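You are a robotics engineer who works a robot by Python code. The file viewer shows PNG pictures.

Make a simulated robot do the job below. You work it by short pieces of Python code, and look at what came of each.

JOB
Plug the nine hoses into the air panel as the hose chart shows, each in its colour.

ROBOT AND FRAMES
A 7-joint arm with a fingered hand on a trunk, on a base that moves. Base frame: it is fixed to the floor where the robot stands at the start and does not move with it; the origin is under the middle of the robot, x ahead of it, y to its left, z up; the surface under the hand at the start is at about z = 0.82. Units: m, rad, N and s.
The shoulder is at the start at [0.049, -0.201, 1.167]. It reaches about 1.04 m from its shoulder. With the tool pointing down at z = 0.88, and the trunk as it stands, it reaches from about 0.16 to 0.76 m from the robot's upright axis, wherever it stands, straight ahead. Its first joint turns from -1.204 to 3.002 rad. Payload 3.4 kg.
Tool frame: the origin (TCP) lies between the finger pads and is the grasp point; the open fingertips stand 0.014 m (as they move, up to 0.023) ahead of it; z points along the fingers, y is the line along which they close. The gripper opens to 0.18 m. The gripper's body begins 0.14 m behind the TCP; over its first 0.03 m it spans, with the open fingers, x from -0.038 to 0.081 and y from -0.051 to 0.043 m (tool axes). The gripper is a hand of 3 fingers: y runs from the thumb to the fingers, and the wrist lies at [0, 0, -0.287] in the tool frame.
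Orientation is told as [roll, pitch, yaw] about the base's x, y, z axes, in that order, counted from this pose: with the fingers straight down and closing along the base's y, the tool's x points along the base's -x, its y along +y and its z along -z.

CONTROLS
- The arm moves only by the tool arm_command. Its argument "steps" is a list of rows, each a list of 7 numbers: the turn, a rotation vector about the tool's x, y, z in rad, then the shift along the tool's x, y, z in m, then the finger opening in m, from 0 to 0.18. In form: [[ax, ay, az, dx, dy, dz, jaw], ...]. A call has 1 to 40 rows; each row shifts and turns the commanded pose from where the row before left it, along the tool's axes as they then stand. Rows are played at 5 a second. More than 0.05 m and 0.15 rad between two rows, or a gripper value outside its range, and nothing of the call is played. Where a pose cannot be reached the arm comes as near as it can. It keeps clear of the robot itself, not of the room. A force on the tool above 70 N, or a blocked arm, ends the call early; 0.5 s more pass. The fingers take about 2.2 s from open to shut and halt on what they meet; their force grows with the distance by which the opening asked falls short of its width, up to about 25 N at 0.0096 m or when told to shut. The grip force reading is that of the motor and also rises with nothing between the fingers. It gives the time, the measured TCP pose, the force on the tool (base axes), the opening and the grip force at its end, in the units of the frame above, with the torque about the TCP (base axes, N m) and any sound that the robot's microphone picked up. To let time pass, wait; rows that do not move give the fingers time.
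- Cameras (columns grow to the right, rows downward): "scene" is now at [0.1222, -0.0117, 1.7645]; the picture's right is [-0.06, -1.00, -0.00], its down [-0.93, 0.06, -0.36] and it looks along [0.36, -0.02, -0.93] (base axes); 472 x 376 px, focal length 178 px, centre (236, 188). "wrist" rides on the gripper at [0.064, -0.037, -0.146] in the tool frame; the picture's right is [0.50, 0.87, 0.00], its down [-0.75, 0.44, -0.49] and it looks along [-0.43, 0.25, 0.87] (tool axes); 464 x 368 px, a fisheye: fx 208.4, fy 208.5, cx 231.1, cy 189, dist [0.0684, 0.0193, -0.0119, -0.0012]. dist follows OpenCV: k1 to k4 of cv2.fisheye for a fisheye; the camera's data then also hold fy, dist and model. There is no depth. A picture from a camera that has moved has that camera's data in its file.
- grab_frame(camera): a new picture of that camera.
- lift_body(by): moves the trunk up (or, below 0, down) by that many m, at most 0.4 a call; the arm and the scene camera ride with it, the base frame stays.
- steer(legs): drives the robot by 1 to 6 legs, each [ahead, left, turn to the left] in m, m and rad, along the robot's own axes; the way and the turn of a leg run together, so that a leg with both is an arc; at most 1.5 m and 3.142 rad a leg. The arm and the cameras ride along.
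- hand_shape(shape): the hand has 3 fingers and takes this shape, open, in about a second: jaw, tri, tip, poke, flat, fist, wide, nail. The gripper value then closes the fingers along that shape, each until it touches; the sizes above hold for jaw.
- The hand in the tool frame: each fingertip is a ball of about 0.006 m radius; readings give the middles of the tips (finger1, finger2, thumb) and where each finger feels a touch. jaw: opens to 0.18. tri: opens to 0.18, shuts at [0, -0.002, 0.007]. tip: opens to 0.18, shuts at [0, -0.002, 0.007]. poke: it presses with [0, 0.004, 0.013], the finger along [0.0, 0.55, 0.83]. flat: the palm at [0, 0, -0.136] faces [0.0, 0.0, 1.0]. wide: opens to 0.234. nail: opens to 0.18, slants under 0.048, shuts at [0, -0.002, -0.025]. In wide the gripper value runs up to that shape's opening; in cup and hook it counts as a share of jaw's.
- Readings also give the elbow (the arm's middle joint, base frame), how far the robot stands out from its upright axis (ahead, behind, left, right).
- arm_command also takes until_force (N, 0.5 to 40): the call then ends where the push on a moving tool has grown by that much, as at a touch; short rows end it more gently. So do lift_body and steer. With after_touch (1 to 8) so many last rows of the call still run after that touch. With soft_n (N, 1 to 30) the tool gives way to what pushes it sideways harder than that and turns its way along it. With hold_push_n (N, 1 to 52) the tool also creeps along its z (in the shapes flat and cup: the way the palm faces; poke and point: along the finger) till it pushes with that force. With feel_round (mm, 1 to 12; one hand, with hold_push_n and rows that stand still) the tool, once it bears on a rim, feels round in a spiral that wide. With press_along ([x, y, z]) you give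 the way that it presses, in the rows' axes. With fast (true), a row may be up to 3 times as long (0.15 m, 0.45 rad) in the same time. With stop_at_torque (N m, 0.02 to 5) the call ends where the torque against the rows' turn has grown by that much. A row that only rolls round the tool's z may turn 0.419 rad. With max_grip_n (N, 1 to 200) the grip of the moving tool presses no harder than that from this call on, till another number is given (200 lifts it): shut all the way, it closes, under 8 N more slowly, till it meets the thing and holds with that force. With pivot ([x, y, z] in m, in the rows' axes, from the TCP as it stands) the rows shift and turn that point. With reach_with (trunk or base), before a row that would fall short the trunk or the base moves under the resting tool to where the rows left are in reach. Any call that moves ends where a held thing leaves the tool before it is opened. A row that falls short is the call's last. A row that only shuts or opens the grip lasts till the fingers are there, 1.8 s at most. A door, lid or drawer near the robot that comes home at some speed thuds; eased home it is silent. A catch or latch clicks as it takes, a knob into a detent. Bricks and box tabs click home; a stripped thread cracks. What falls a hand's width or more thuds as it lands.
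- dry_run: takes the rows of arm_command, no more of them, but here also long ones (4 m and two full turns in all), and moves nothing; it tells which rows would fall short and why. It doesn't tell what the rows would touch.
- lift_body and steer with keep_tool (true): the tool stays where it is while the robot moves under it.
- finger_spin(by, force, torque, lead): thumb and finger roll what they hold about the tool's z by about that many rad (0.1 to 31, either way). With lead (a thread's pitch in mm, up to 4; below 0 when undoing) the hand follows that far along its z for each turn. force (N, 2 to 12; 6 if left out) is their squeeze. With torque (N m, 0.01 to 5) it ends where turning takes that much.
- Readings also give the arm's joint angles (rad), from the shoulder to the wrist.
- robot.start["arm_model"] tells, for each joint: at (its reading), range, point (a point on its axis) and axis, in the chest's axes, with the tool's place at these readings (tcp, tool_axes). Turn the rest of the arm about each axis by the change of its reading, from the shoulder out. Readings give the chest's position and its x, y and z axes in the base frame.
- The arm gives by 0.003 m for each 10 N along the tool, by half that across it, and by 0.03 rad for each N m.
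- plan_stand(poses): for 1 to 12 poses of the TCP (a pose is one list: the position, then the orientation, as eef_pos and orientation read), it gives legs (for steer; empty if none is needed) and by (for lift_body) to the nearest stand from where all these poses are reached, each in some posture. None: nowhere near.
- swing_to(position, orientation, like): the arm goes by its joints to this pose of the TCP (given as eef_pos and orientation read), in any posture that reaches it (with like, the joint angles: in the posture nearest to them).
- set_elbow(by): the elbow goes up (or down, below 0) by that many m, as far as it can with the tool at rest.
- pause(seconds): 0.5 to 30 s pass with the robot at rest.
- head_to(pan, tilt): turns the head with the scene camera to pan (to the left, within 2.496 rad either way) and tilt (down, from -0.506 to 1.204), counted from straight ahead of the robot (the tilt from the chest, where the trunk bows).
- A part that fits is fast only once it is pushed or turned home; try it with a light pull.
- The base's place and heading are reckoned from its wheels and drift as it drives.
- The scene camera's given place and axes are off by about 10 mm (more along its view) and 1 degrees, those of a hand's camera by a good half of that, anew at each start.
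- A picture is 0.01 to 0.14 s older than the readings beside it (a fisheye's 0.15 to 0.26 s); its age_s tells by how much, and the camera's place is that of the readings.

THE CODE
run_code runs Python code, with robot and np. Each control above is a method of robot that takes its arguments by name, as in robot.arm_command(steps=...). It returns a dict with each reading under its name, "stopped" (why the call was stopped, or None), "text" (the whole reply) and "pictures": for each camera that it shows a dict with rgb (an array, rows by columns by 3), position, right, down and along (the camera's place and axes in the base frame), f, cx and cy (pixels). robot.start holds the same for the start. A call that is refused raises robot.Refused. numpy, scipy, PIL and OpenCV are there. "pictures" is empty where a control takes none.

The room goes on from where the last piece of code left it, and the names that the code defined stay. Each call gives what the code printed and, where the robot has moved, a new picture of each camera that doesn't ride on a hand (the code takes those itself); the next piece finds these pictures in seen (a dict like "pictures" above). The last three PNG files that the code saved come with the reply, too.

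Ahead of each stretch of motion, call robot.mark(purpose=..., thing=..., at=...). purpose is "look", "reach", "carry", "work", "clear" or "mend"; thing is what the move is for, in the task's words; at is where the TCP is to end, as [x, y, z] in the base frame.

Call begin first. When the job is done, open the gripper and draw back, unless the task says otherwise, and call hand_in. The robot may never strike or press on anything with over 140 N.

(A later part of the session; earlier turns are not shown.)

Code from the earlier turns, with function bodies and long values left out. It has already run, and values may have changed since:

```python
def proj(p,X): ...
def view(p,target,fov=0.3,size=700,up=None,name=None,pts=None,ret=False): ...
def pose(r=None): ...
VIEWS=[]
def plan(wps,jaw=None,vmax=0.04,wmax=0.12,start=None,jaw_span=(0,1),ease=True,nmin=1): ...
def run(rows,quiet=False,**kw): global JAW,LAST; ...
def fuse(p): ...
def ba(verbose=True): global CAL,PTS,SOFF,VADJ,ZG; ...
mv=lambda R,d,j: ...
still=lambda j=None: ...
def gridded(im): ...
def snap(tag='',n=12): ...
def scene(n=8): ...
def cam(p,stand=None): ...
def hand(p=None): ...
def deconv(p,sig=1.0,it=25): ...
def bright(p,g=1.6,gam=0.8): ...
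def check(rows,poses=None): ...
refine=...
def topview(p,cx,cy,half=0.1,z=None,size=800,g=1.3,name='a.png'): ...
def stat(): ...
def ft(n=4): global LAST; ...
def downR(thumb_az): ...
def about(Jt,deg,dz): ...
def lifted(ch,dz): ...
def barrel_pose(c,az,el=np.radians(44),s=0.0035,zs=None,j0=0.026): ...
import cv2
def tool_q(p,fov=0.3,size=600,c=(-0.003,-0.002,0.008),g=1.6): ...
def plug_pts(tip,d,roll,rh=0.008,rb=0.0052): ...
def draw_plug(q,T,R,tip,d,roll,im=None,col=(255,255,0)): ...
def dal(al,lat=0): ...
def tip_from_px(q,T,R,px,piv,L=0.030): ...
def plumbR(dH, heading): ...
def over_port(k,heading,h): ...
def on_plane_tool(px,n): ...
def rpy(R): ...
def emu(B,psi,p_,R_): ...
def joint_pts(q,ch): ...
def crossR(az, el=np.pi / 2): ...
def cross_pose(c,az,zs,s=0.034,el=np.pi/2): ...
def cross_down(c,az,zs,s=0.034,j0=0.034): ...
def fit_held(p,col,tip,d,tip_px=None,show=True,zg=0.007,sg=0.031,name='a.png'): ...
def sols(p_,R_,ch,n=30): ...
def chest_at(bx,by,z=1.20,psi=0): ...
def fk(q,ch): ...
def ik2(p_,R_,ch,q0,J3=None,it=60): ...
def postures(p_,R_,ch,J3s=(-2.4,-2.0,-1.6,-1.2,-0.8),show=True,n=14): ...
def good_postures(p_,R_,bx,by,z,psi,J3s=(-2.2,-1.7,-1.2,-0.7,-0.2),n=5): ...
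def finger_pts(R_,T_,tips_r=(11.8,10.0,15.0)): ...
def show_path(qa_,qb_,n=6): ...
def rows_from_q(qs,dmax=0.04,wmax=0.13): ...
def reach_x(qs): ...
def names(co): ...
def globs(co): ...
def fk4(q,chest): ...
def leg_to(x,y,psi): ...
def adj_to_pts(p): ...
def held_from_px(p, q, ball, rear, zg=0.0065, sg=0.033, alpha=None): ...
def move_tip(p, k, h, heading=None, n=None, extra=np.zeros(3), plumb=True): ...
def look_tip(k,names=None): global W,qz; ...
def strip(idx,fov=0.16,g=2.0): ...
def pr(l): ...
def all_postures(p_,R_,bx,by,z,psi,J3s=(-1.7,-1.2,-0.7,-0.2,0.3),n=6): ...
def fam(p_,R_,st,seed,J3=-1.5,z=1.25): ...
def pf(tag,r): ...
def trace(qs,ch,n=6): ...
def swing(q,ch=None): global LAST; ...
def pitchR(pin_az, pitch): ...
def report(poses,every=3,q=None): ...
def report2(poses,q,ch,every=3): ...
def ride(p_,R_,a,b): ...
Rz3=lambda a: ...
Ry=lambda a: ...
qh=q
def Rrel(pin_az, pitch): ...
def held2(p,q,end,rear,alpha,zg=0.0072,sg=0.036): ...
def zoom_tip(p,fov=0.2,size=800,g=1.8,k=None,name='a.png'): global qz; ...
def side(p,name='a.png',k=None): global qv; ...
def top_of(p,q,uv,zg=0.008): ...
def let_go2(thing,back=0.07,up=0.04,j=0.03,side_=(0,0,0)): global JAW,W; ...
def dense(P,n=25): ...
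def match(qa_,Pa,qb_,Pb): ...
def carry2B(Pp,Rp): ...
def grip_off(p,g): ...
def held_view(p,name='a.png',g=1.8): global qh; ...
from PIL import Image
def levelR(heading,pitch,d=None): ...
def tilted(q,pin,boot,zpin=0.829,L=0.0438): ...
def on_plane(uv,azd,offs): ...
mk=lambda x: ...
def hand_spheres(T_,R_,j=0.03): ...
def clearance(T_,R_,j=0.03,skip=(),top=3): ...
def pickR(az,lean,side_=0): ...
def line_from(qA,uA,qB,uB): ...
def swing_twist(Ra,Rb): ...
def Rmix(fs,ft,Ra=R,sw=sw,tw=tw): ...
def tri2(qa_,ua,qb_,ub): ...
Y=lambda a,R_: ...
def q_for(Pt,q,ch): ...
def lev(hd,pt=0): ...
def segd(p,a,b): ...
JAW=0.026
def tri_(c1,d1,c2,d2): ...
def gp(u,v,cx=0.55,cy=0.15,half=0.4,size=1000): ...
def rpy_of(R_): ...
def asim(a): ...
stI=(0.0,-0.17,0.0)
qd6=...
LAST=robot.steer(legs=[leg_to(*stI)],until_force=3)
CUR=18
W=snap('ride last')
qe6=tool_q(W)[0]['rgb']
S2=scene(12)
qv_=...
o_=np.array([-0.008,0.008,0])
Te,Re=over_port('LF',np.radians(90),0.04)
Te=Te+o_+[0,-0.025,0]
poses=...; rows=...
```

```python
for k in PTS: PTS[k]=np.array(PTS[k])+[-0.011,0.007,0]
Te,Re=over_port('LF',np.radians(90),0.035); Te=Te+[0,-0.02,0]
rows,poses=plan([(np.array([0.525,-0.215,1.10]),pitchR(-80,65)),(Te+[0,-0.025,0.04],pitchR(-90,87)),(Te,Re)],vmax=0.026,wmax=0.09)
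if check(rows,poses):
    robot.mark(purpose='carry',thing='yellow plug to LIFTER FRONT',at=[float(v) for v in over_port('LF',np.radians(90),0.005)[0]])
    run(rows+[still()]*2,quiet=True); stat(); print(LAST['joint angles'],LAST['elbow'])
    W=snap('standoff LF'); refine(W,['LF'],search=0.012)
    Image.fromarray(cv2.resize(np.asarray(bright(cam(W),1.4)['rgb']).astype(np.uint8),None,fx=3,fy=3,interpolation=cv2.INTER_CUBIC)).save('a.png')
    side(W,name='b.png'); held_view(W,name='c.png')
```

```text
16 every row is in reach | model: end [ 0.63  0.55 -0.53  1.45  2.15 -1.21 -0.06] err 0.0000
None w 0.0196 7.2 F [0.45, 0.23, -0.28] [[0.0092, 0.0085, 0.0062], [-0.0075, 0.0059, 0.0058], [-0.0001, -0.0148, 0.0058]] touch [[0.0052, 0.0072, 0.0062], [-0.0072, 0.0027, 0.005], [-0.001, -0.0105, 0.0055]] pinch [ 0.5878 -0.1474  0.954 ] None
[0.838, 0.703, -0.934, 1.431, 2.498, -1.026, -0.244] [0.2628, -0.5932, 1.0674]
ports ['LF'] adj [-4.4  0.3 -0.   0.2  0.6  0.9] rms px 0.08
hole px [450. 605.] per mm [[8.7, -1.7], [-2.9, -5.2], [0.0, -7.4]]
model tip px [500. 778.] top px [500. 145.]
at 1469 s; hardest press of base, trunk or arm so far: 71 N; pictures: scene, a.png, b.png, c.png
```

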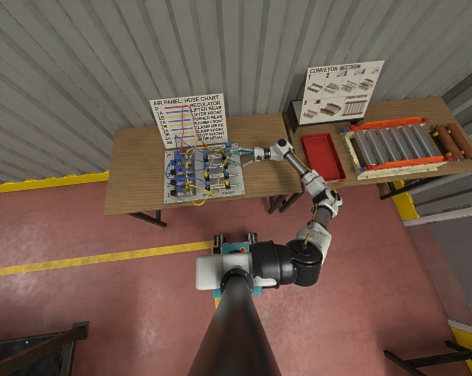

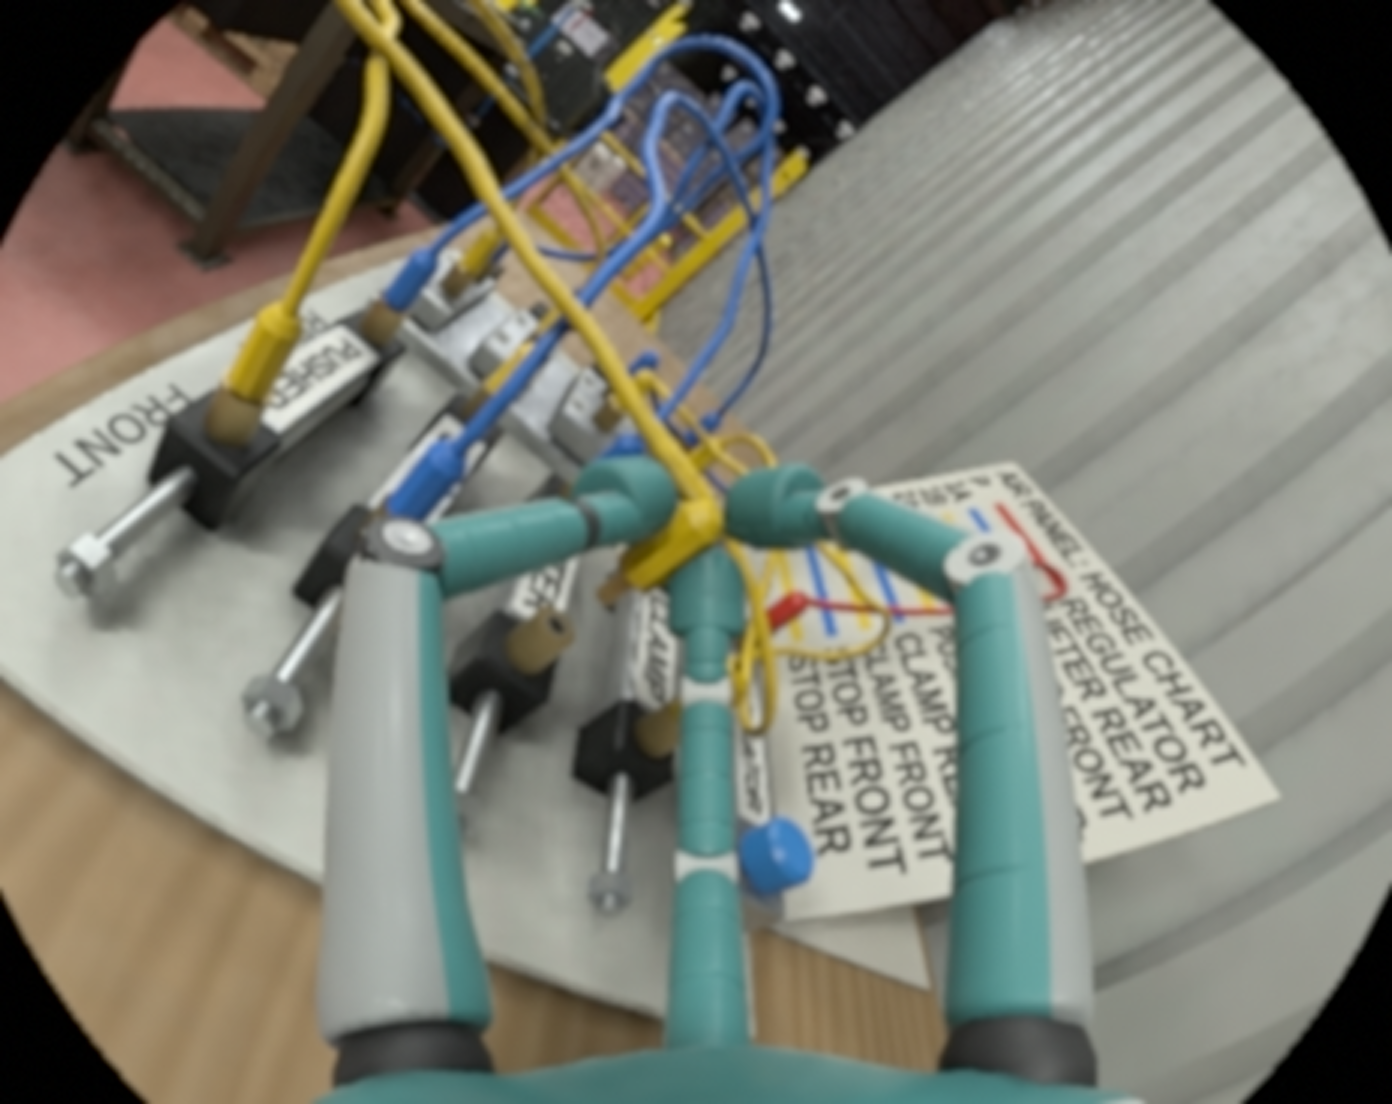

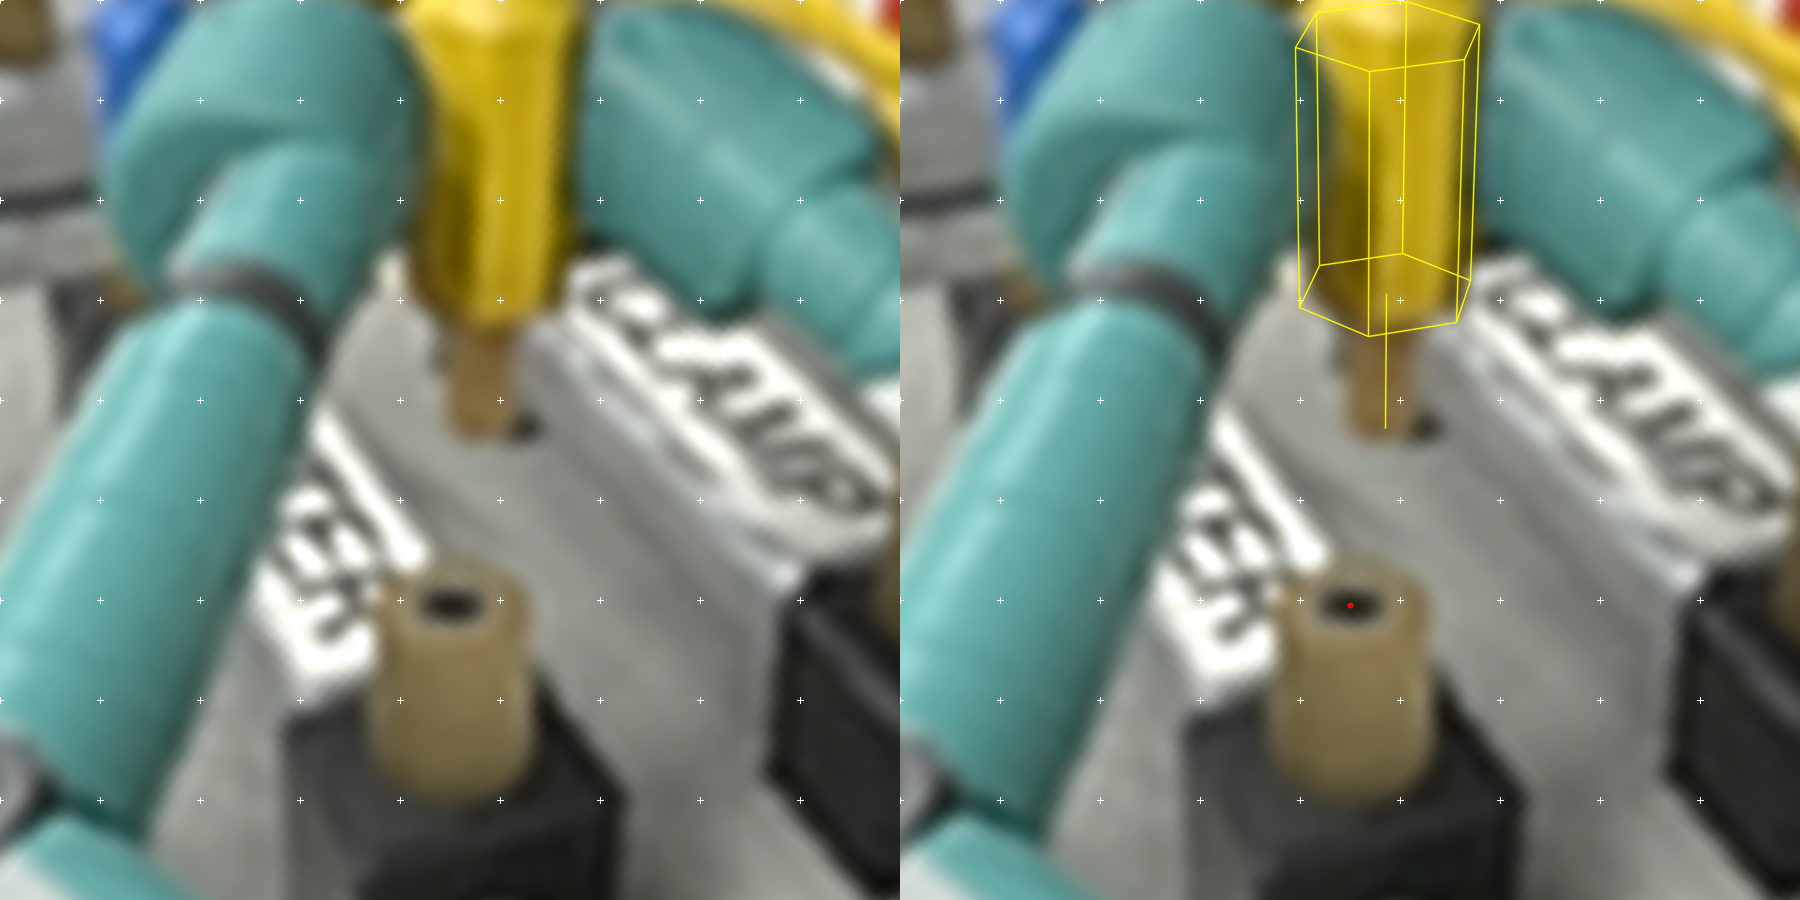

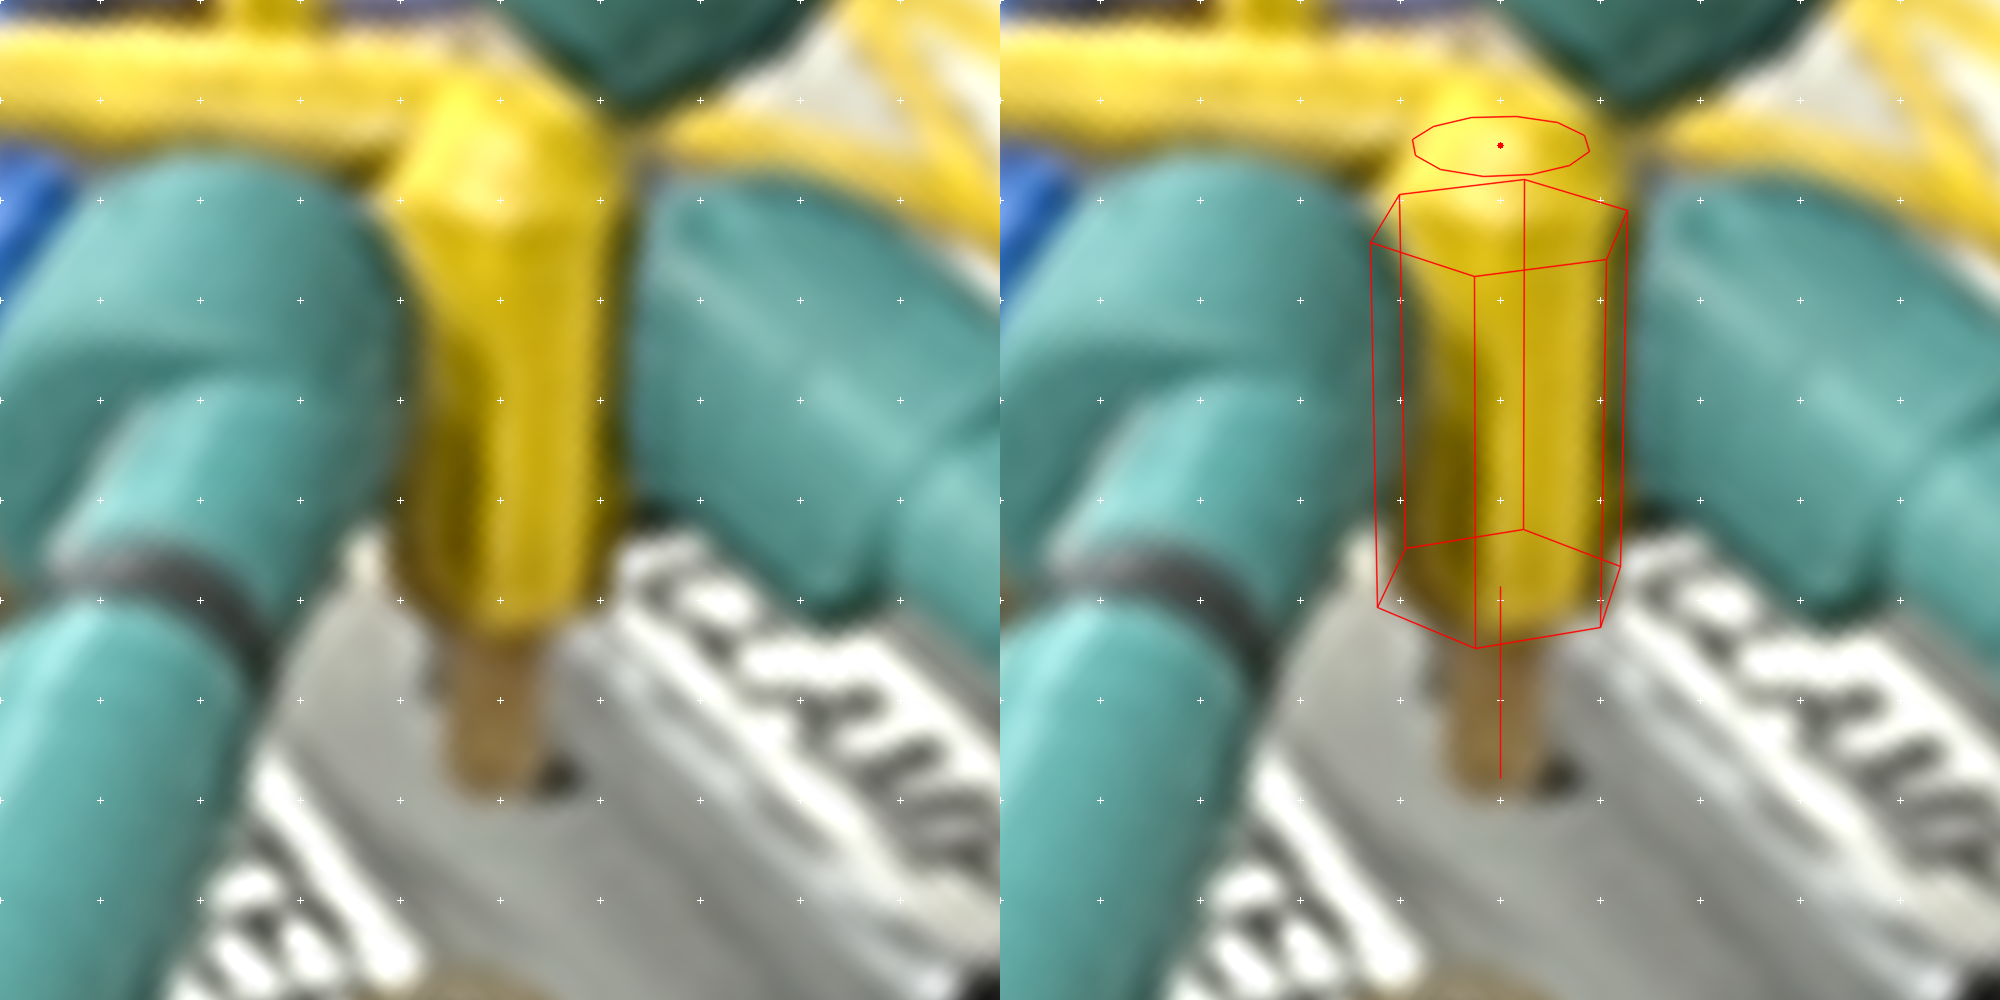

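```python
for al in (84,88): held2(W,qh,(495,783),(508,118),al,zg=0.006,sg=0.033)
tipH,dH=held2(W,qh,(495,783),(508,118),86,zg=0.006,sg=0.033)
adj_to_pts(W); W.pop('adj',None); refine(W,['LF'],search=0.004)
T,R=pose(); Th,Rh=hand(W)
Te,Re=over_port('LF',np.radians(90),0.003); Te=Te+(T-Th)+np.array([-0.0002,-0.0007,0])
rows,poses=plan([(Te+[0,-0.003,0.012],Re),(Te,Re)],vmax=0.011,wmax=0.05)
if check(rows,poses):
    run(rows+[still()]*2,quiet=True); stat()
    W=snap('over LF'); refine(W,['LF'],search=0.004); Th,Rh=hand(W); print('tip',((Th+Rh@tipH-np.array(PTS['LF']))*1000).round(1),'dir',(Rh@dH).round(3))
    zoom_tip(W,name='a.png'); side(W,name='b.png')
```

```text
tip [-36.2 -14.4   9.4] az -163.4 len 45.8 tip-port [ -3.4 -19.3  34.3] dir [-0.004  0.037 -0.999]
tip [-34.7 -14.8   7.2] az -162.0 len 44.0 tip-port [ -4.2 -21.5  35.7] dir [-0.029 -0.033 -0.999]
tip [-35.5 -14.6   8.3] az -162.7 len 44.9 tip-port [ -3.8 -20.4  35. ] dir [-0.017  0.002 -1.   ]
ports shifted [ 4.7 -0.4  0. ]
ports ['LF'] adj [-0.1  0.  -0.   0.   0.1  0.1] rms px 0.01
6 every row is in reach | model: end [ 0.63  0.49 -0.56  1.37  2.14 -1.2  -0.14] err 0.0000
None w 0.0196 7.2 F [-0.08, -0.12, -0.23] [[0.0092, 0.0085, 0.0062], [-0.0075, 0.0059, 0.0058], [-0.0001, -0.0148, 0.0058]] touch [[0.0042, 0.0064, 0.0061], [-0.0069, 0.0032, 0.0055], [-0.0008, -0.0117, 0.0057]] pinch [ 0.5906 -0.1273  0.923 ] None
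ports ['LF'] adj [-0.2 -0.1 -0.3 -0.3  0.2  0.2] rms px 0.03
tip [-1.2 -0.5  3.6] dir [ 0.001  0.002 -1.   ]
hole px [400. 540.] per mm [[19.0, -3.7], [-6.9, -10.1], [0.0, -17.2]] ray [ 0.3   0.81 -0.5 ]
hole px [450. 642.] per mm [[10.1, -2.0], [-3.7, -5.4], [0.0, -9.2]]
at 1471 s; hardest press of base, trunk or arm so far: 71 N; pictures: scene, a.png, b.png
```

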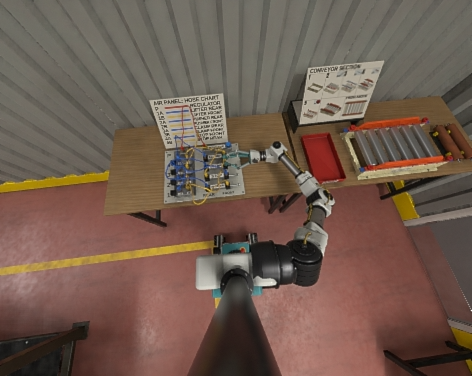

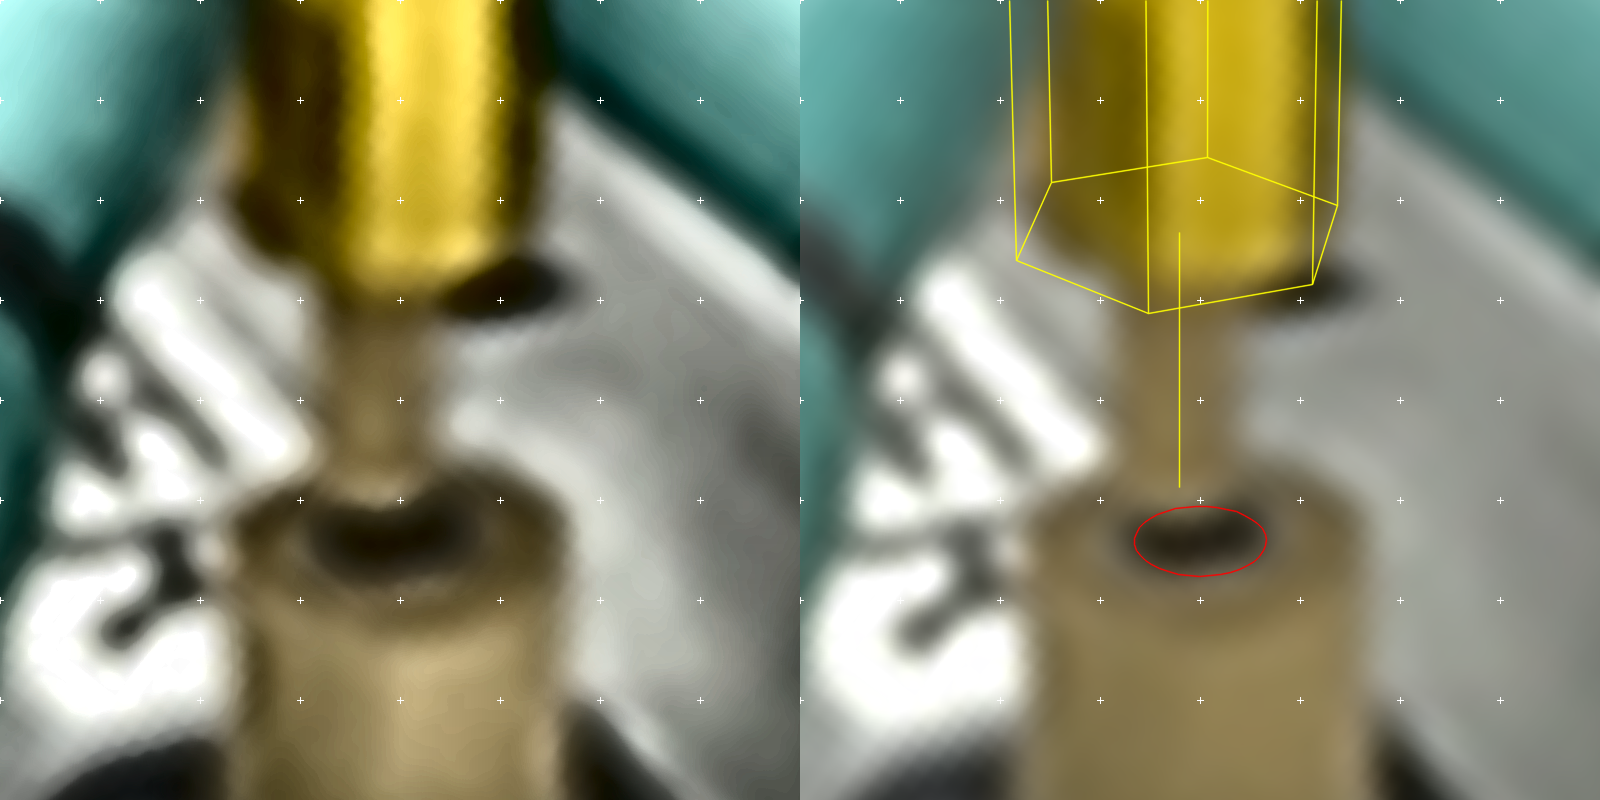

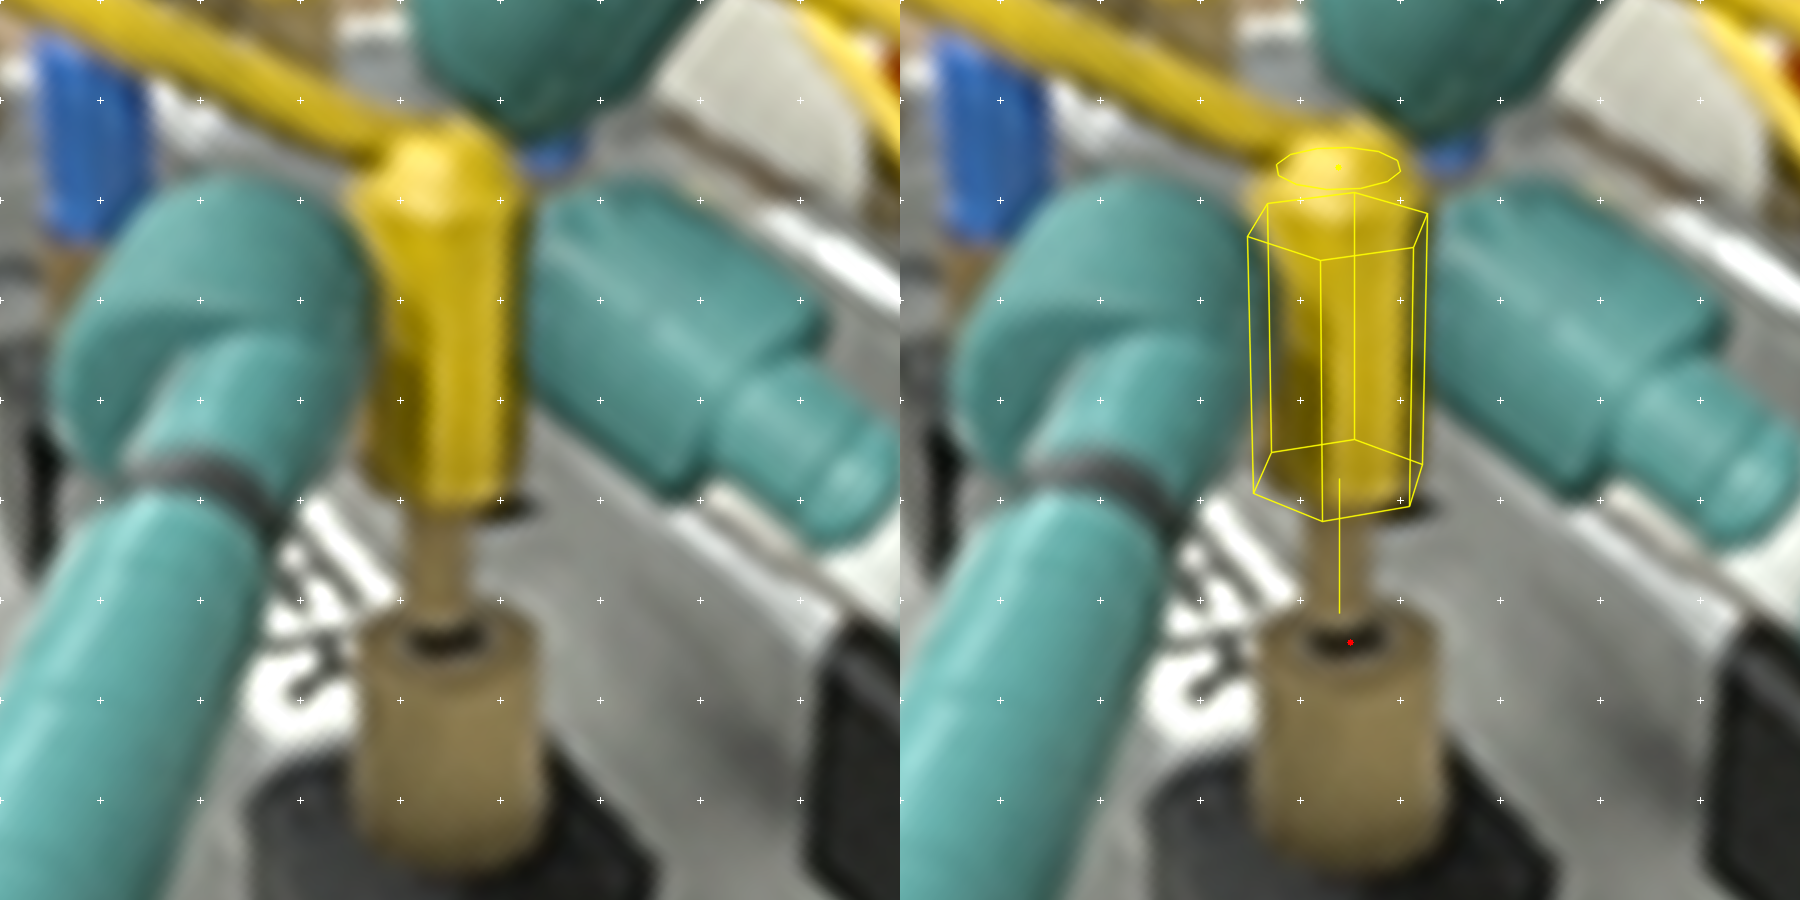

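```python
adjL=W['adj'].copy(); T,R=pose()
robot.mark(purpose='work',thing='yellow plug into LIFTER FRONT',at=[float(v) for v in T+[0.001,-0.0003,-0.018]])
rows=[mv(R,[0.0009,-0.0003,-0.001],JAW)]+[mv(R,[0,0,-0.0012],JAW)]*6+[still()]*2
run(rows,quiet=True,until_force=2.5); stat()
W=snap('LFtry'); W['adj']=adjL; Th,Rh=hand(W); print('tip',((Th+Rh@tipH-np.array(PTS['LF']))*1000).round(1),'dir',(Rh@dH).round(3))
zoom_tip(W,name='a.png'); side(W,name='b.png')
```

```text
stopped in row 7: the force on the tool changed by as much as was asked; the commanded pose now lies on the row's line, as far along as the tool got w 0.0184 9.1 F [-1.1, 0.1, 1.6] [[0.0093, 0.009, 0.0056], [-0.0075, 0.0059, 0.0058], [0.0001, -0.0145, 0.0061]] touch [[0.0045, 0.0078, 0.006], [-0.0063, 0.0026, 0.0046], [-0.0011, -0.0107, 0.0062]] pinch [ 0.5909 -0.1283  0.9172] None
tip [-0.9 -0.7 -1.7] dir [ 0.002  0.002 -1.   ]
hole px [400. 544.] per mm [[19.3, -3.6], [-6.9, -9.8], [0.0, -17.7]] ray [ 0.3   0.83 -0.48]
hole px [450. 647.] per mm [[10.3, -1.9], [-3.7, -5.2], [0.0, -9.4]]
at 1472 s; hardest press of base, trunk or arm so far: 71 N; pictures: scene, a.png, b.png
```

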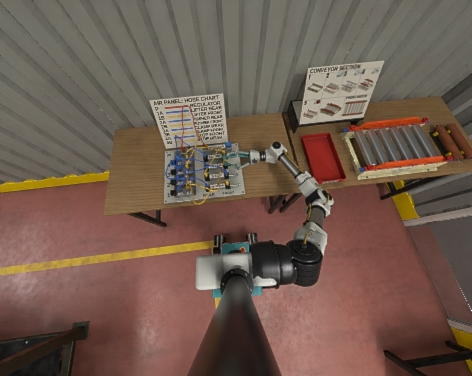

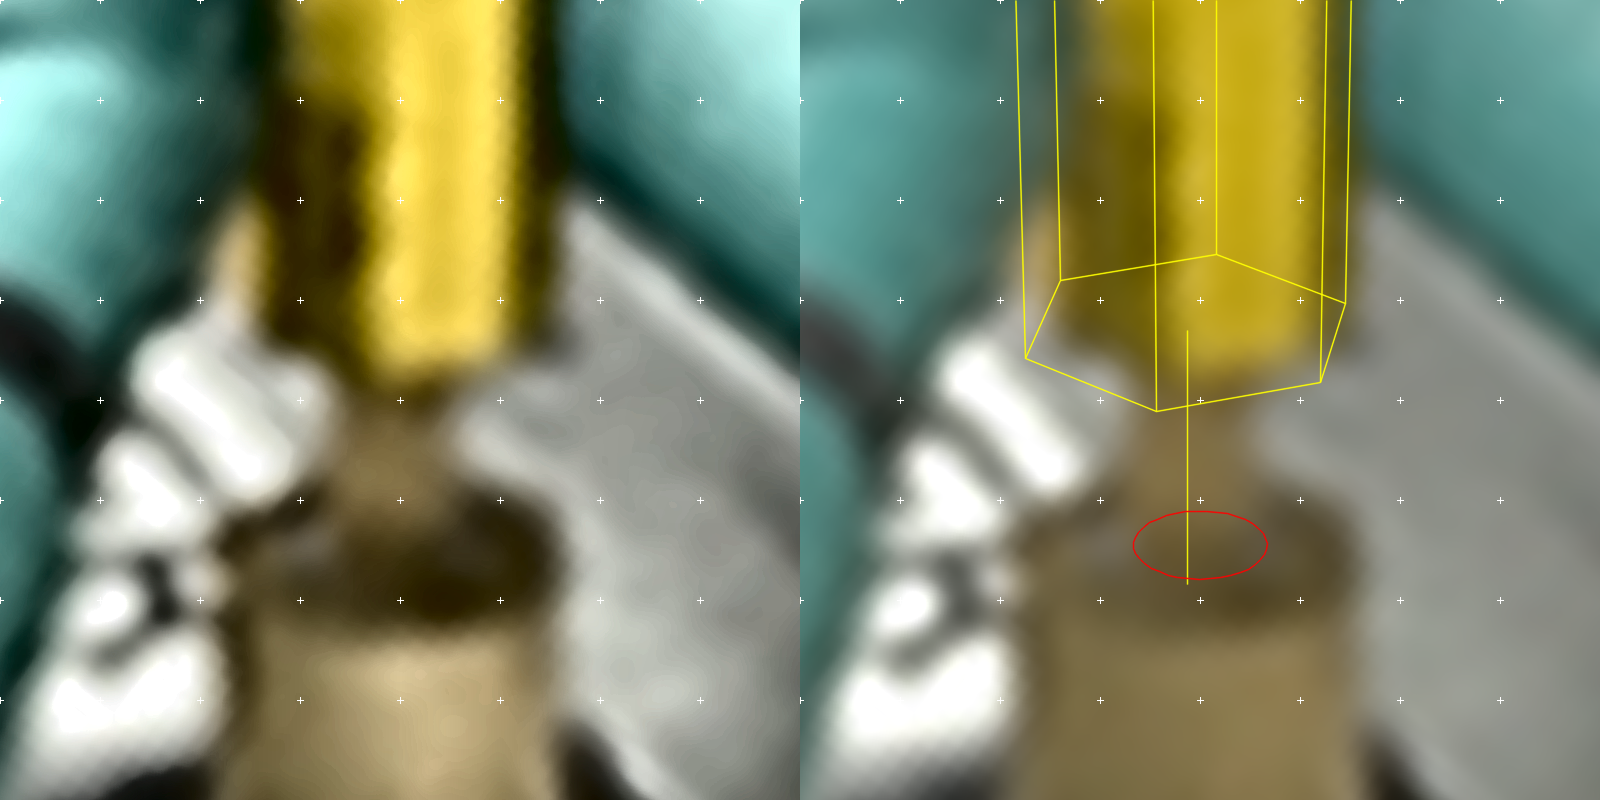

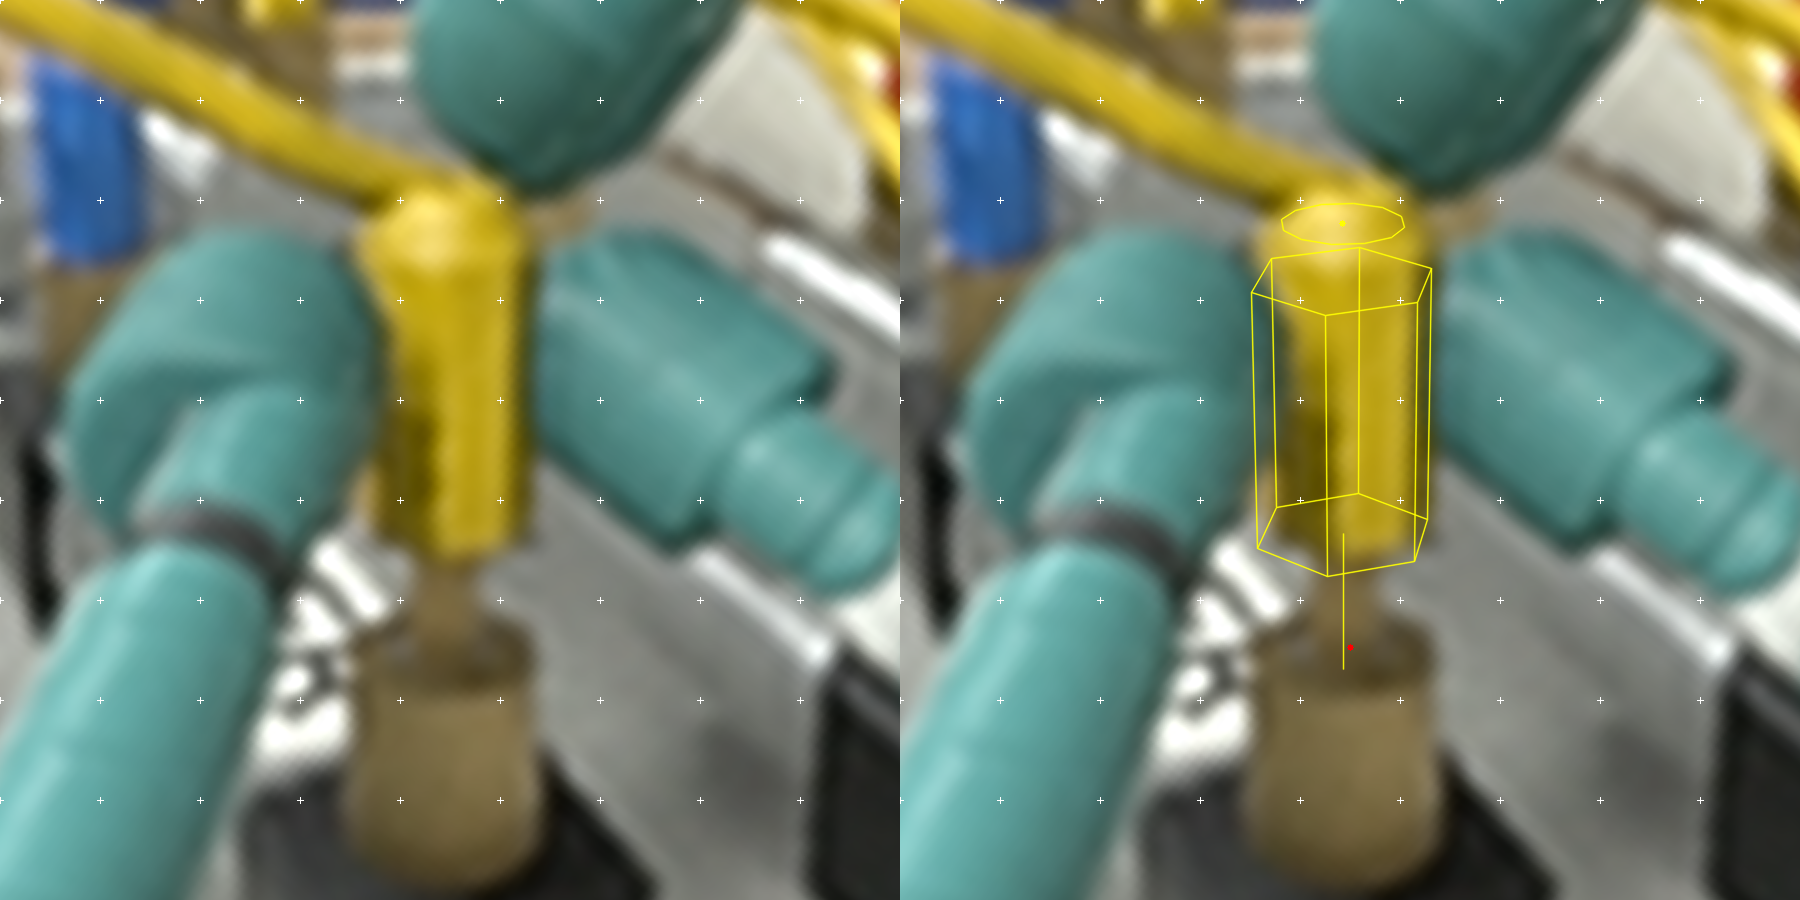

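```python
W2=snap('LFtry2',40); W2['adj']=adjL
outs=[]
for p in (VIEWS[-3],W2):
    pp=fuse(p) if p is not W2 else p
    pp['adj']=adjL
    q=view(deconv(cam(pp),1.0,25),np.array(PTS['LF'])+[0,0,0.002],fov=0.11,size=800,up=[0,0,1],ret=True)
    A=q['rgb'].astype(np.float32); m=A[300:600,200:600]; lo_,hi_=np.percentile(m,1),np.percentile(m,92)
    im=np.clip((A-lo_)/(hi_-lo_)*255,0,255).astype(np.uint8).copy()
    for rr,col in ((0.00325,(255,0,0)),(0.008,(0,255,0))):
        U=np.array([proj(q,np.array(PTS['LF'])+rr*np.array([np.cos(a),np.sin(a),0])) for a in np.linspace(0,2*np.pi,40)])
        for u in U[::2]: cv2.circle(im,tuple(np.round(u).astype(int)),1,col,-1)
    outs.append(im); print(p['tag'])
Image.fromarray(np.hstack(outs)).save('a.png')
```

```text
over LF
LFtry2
at 1472 s; hardest press of base, trunk or arm so far: 71 N; pictures: a.png
```

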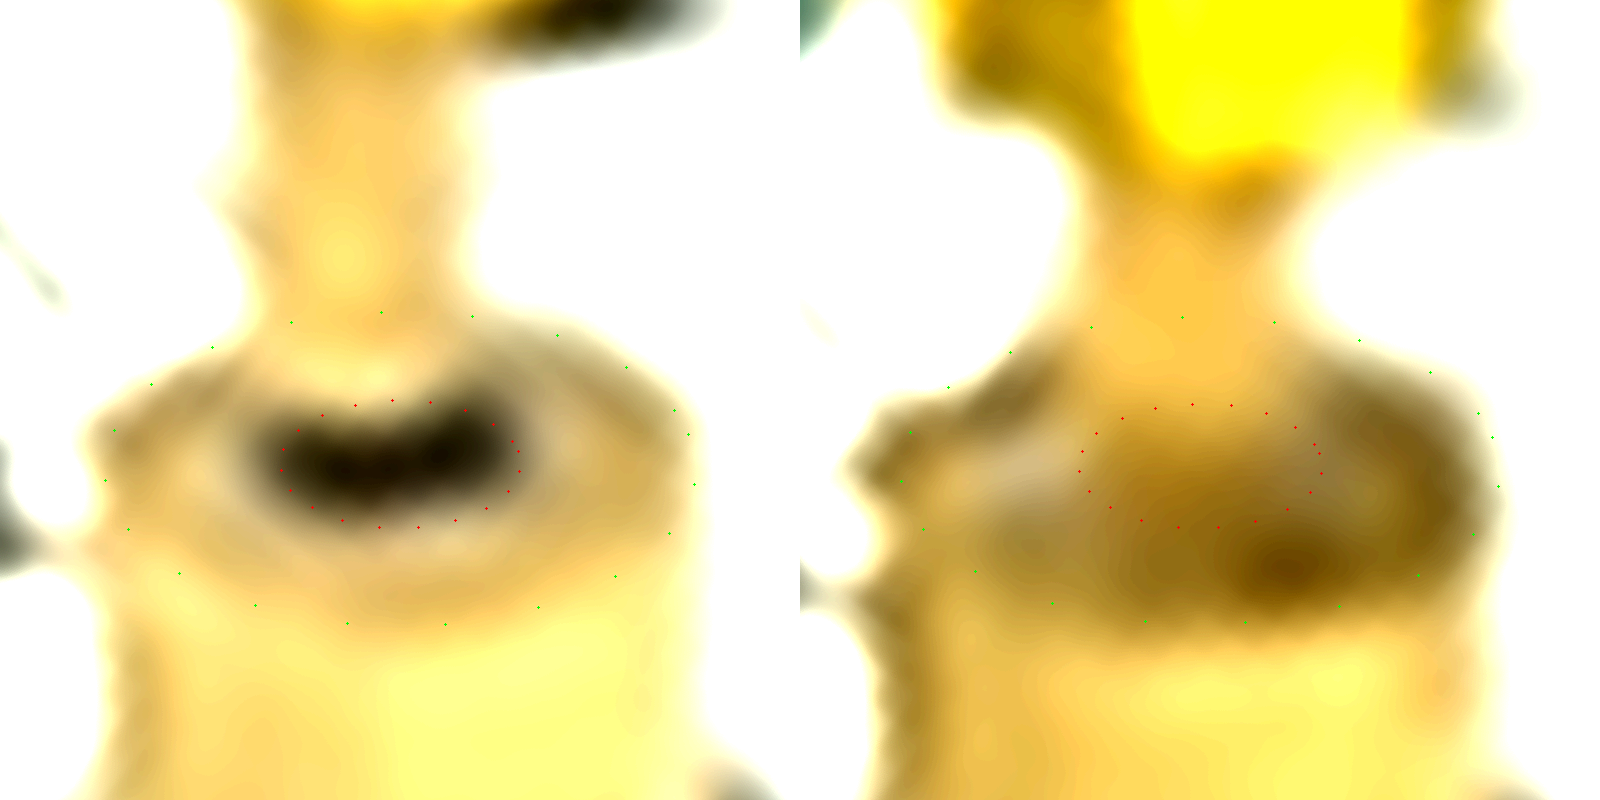

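```python
T,R=pose()
rows=[mv(R,[-0.0001,0.0012,0.0003],JAW)]+[mv(R,[0,0,-0.0012],JAW)]*4+[still()]*2
run(rows,quiet=True,until_force=2.5); stat()
W=snap('LFtry3',20); W['adj']=adjL; Th,Rh=hand(W); print('tip',((Th+Rh@tipH-np.array(PTS['LF']))*1000).round(1),'dir',(Rh@dH).round(3))
zoom_tip(W,name='a.png'); side(W,name='b.png')
```

```text
stopped in row 5: the force on the tool changed by as much as was asked; the commanded pose now lies on the row's line, as far along as the tool got w 0.0177 10.3 F [-0.2, -0.5, 2.1] [[0.0093, 0.009, 0.0056], [-0.0071, 0.0072, 0.0059], [0.0001, -0.0145, 0.0061]] touch [[0.0057, 0.0068, 0.0062], [-0.0058, 0.0045, 0.0053], [-0.0008, -0.009, 0.0059]] pinch [ 0.5909 -0.1271  0.9168] None
tip [-1.5  0.2 -2.5] dir [ 0.001  0.001 -1.   ]
hole px [400. 545.] per mm [[19.3, -3.6], [-7.1, -9.9], [0.0, -17.8]] ray [ 0.3   0.82 -0.48]
hole px [450. 648.] per mm [[10.3, -1.9], [-3.8, -5.3], [0.0, -9.5]]
at 1474 s; hardest press of base, trunk or arm so far: 71 N; pictures: scene, a.png, b.png
```

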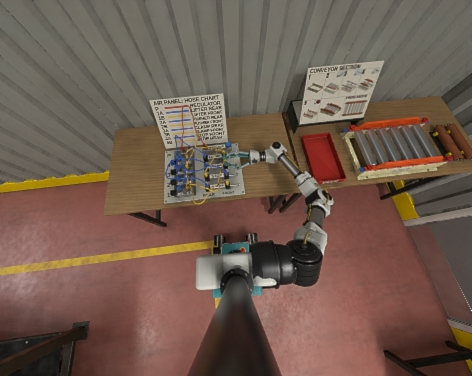

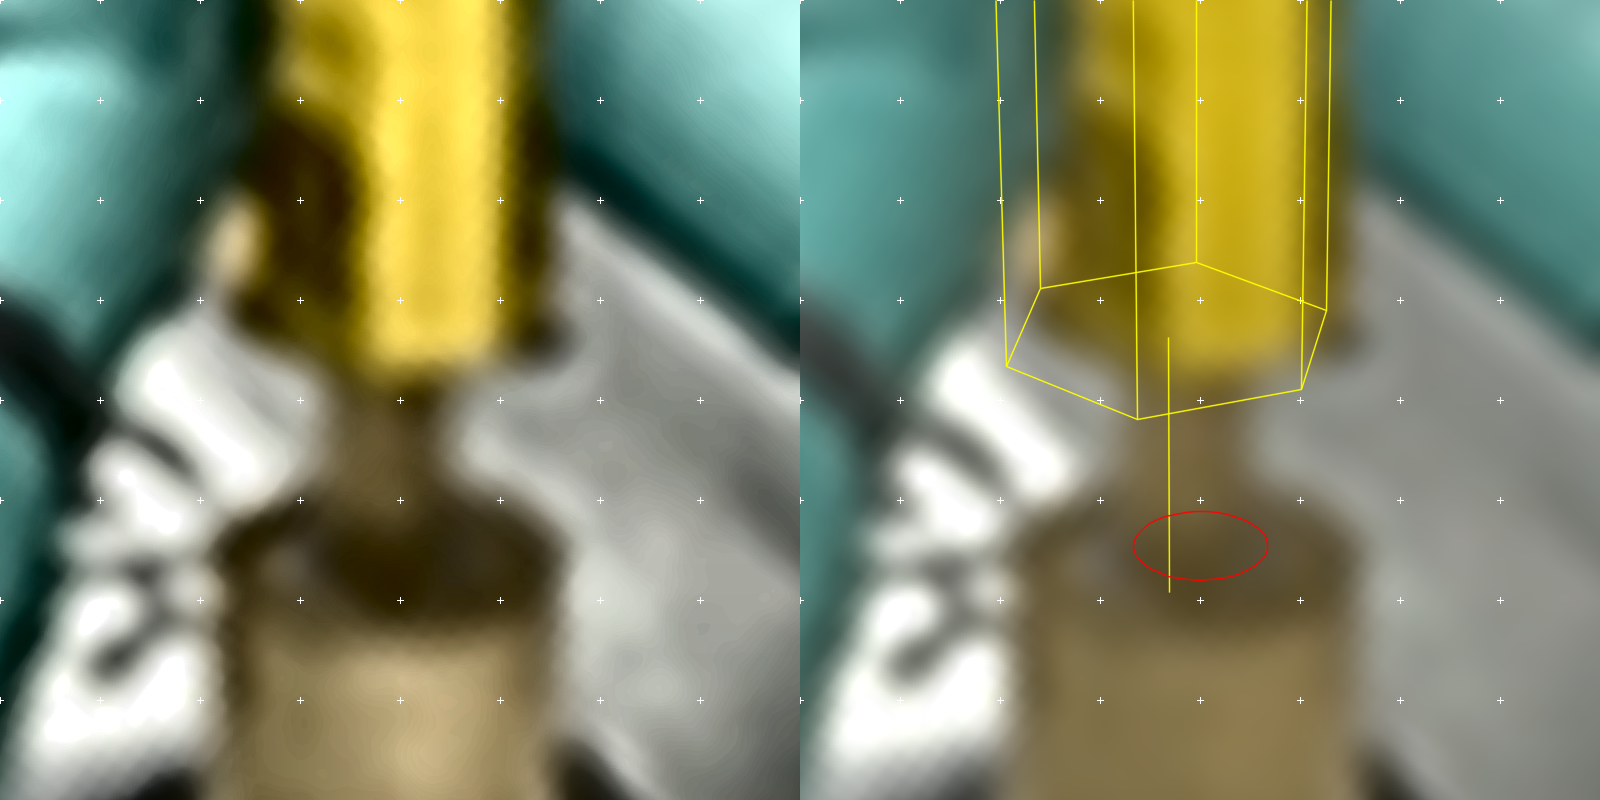

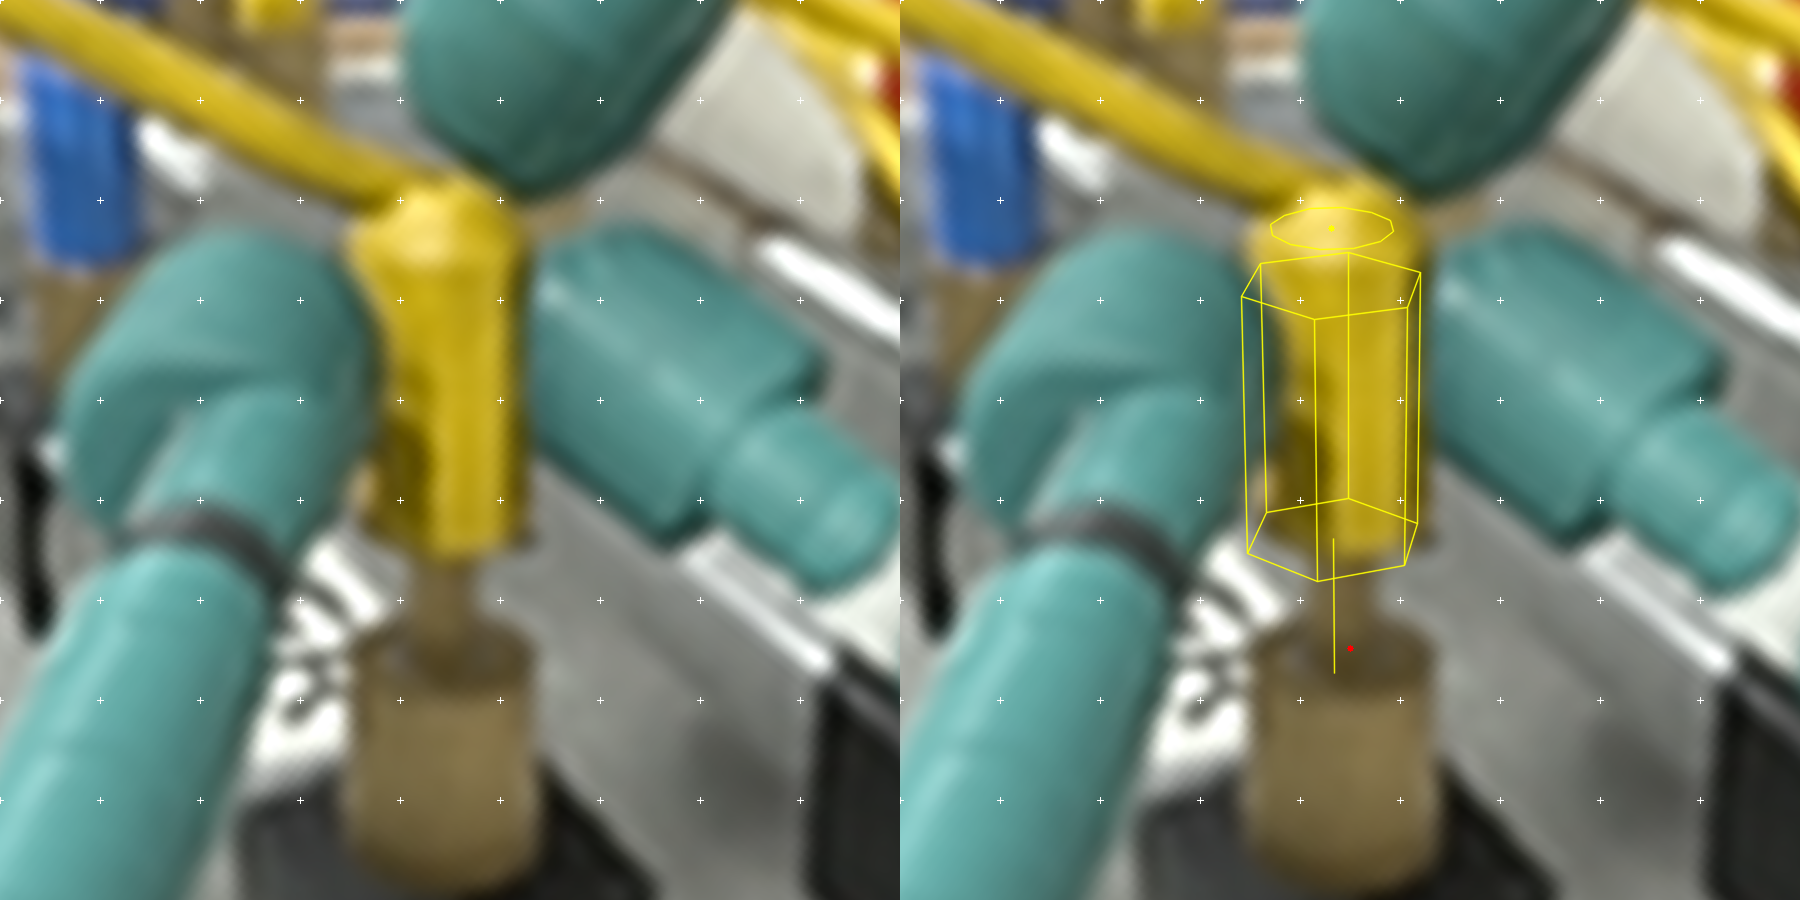

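```python
T,R=pose()
rows=[mv(R,[0,0,0.0035],JAW),mv(R,[0.0009,0.0014,0.0005],JAW)]+[still()]*2
run(rows,quiet=True); stat()
W=snap('LFup',20); W['adj']=adjL; Th,Rh=hand(W); print('tip',((Th+Rh@tipH-np.array(PTS['LF']))*1000).round(1),'dir',(Rh@dH).round(3))
zoom_tip(W,name='a.png'); held_view(W,name='b.png')
```

```text
None w 0.0174 7.1 F [-0.02, -0.08, 0.27] [[0.0095, 0.0082, 0.0057], [-0.0077, 0.0072, 0.006], [0.0001, -0.0145, 0.0061]] touch [[0.0052, 0.0068, 0.0056], [-0.0056, 0.0028, 0.006], [-0.0012, -0.0101, 0.0068]] pinch [ 0.591  -0.1263  0.9207] None
tip [-0.4  0.6  1.4] dir [-0. -0. -1.]
hole px [400. 542.] per mm [[19.3, -3.6], [-6.9, -10.2], [0.0, -17.5]] ray [ 0.29  0.82 -0.5 ]
model tip px [500. 779.] top px [500. 145.]
at 1475 s; hardest press of base, trunk or arm so far: 71 N; pictures: scene, a.png, b.png
```

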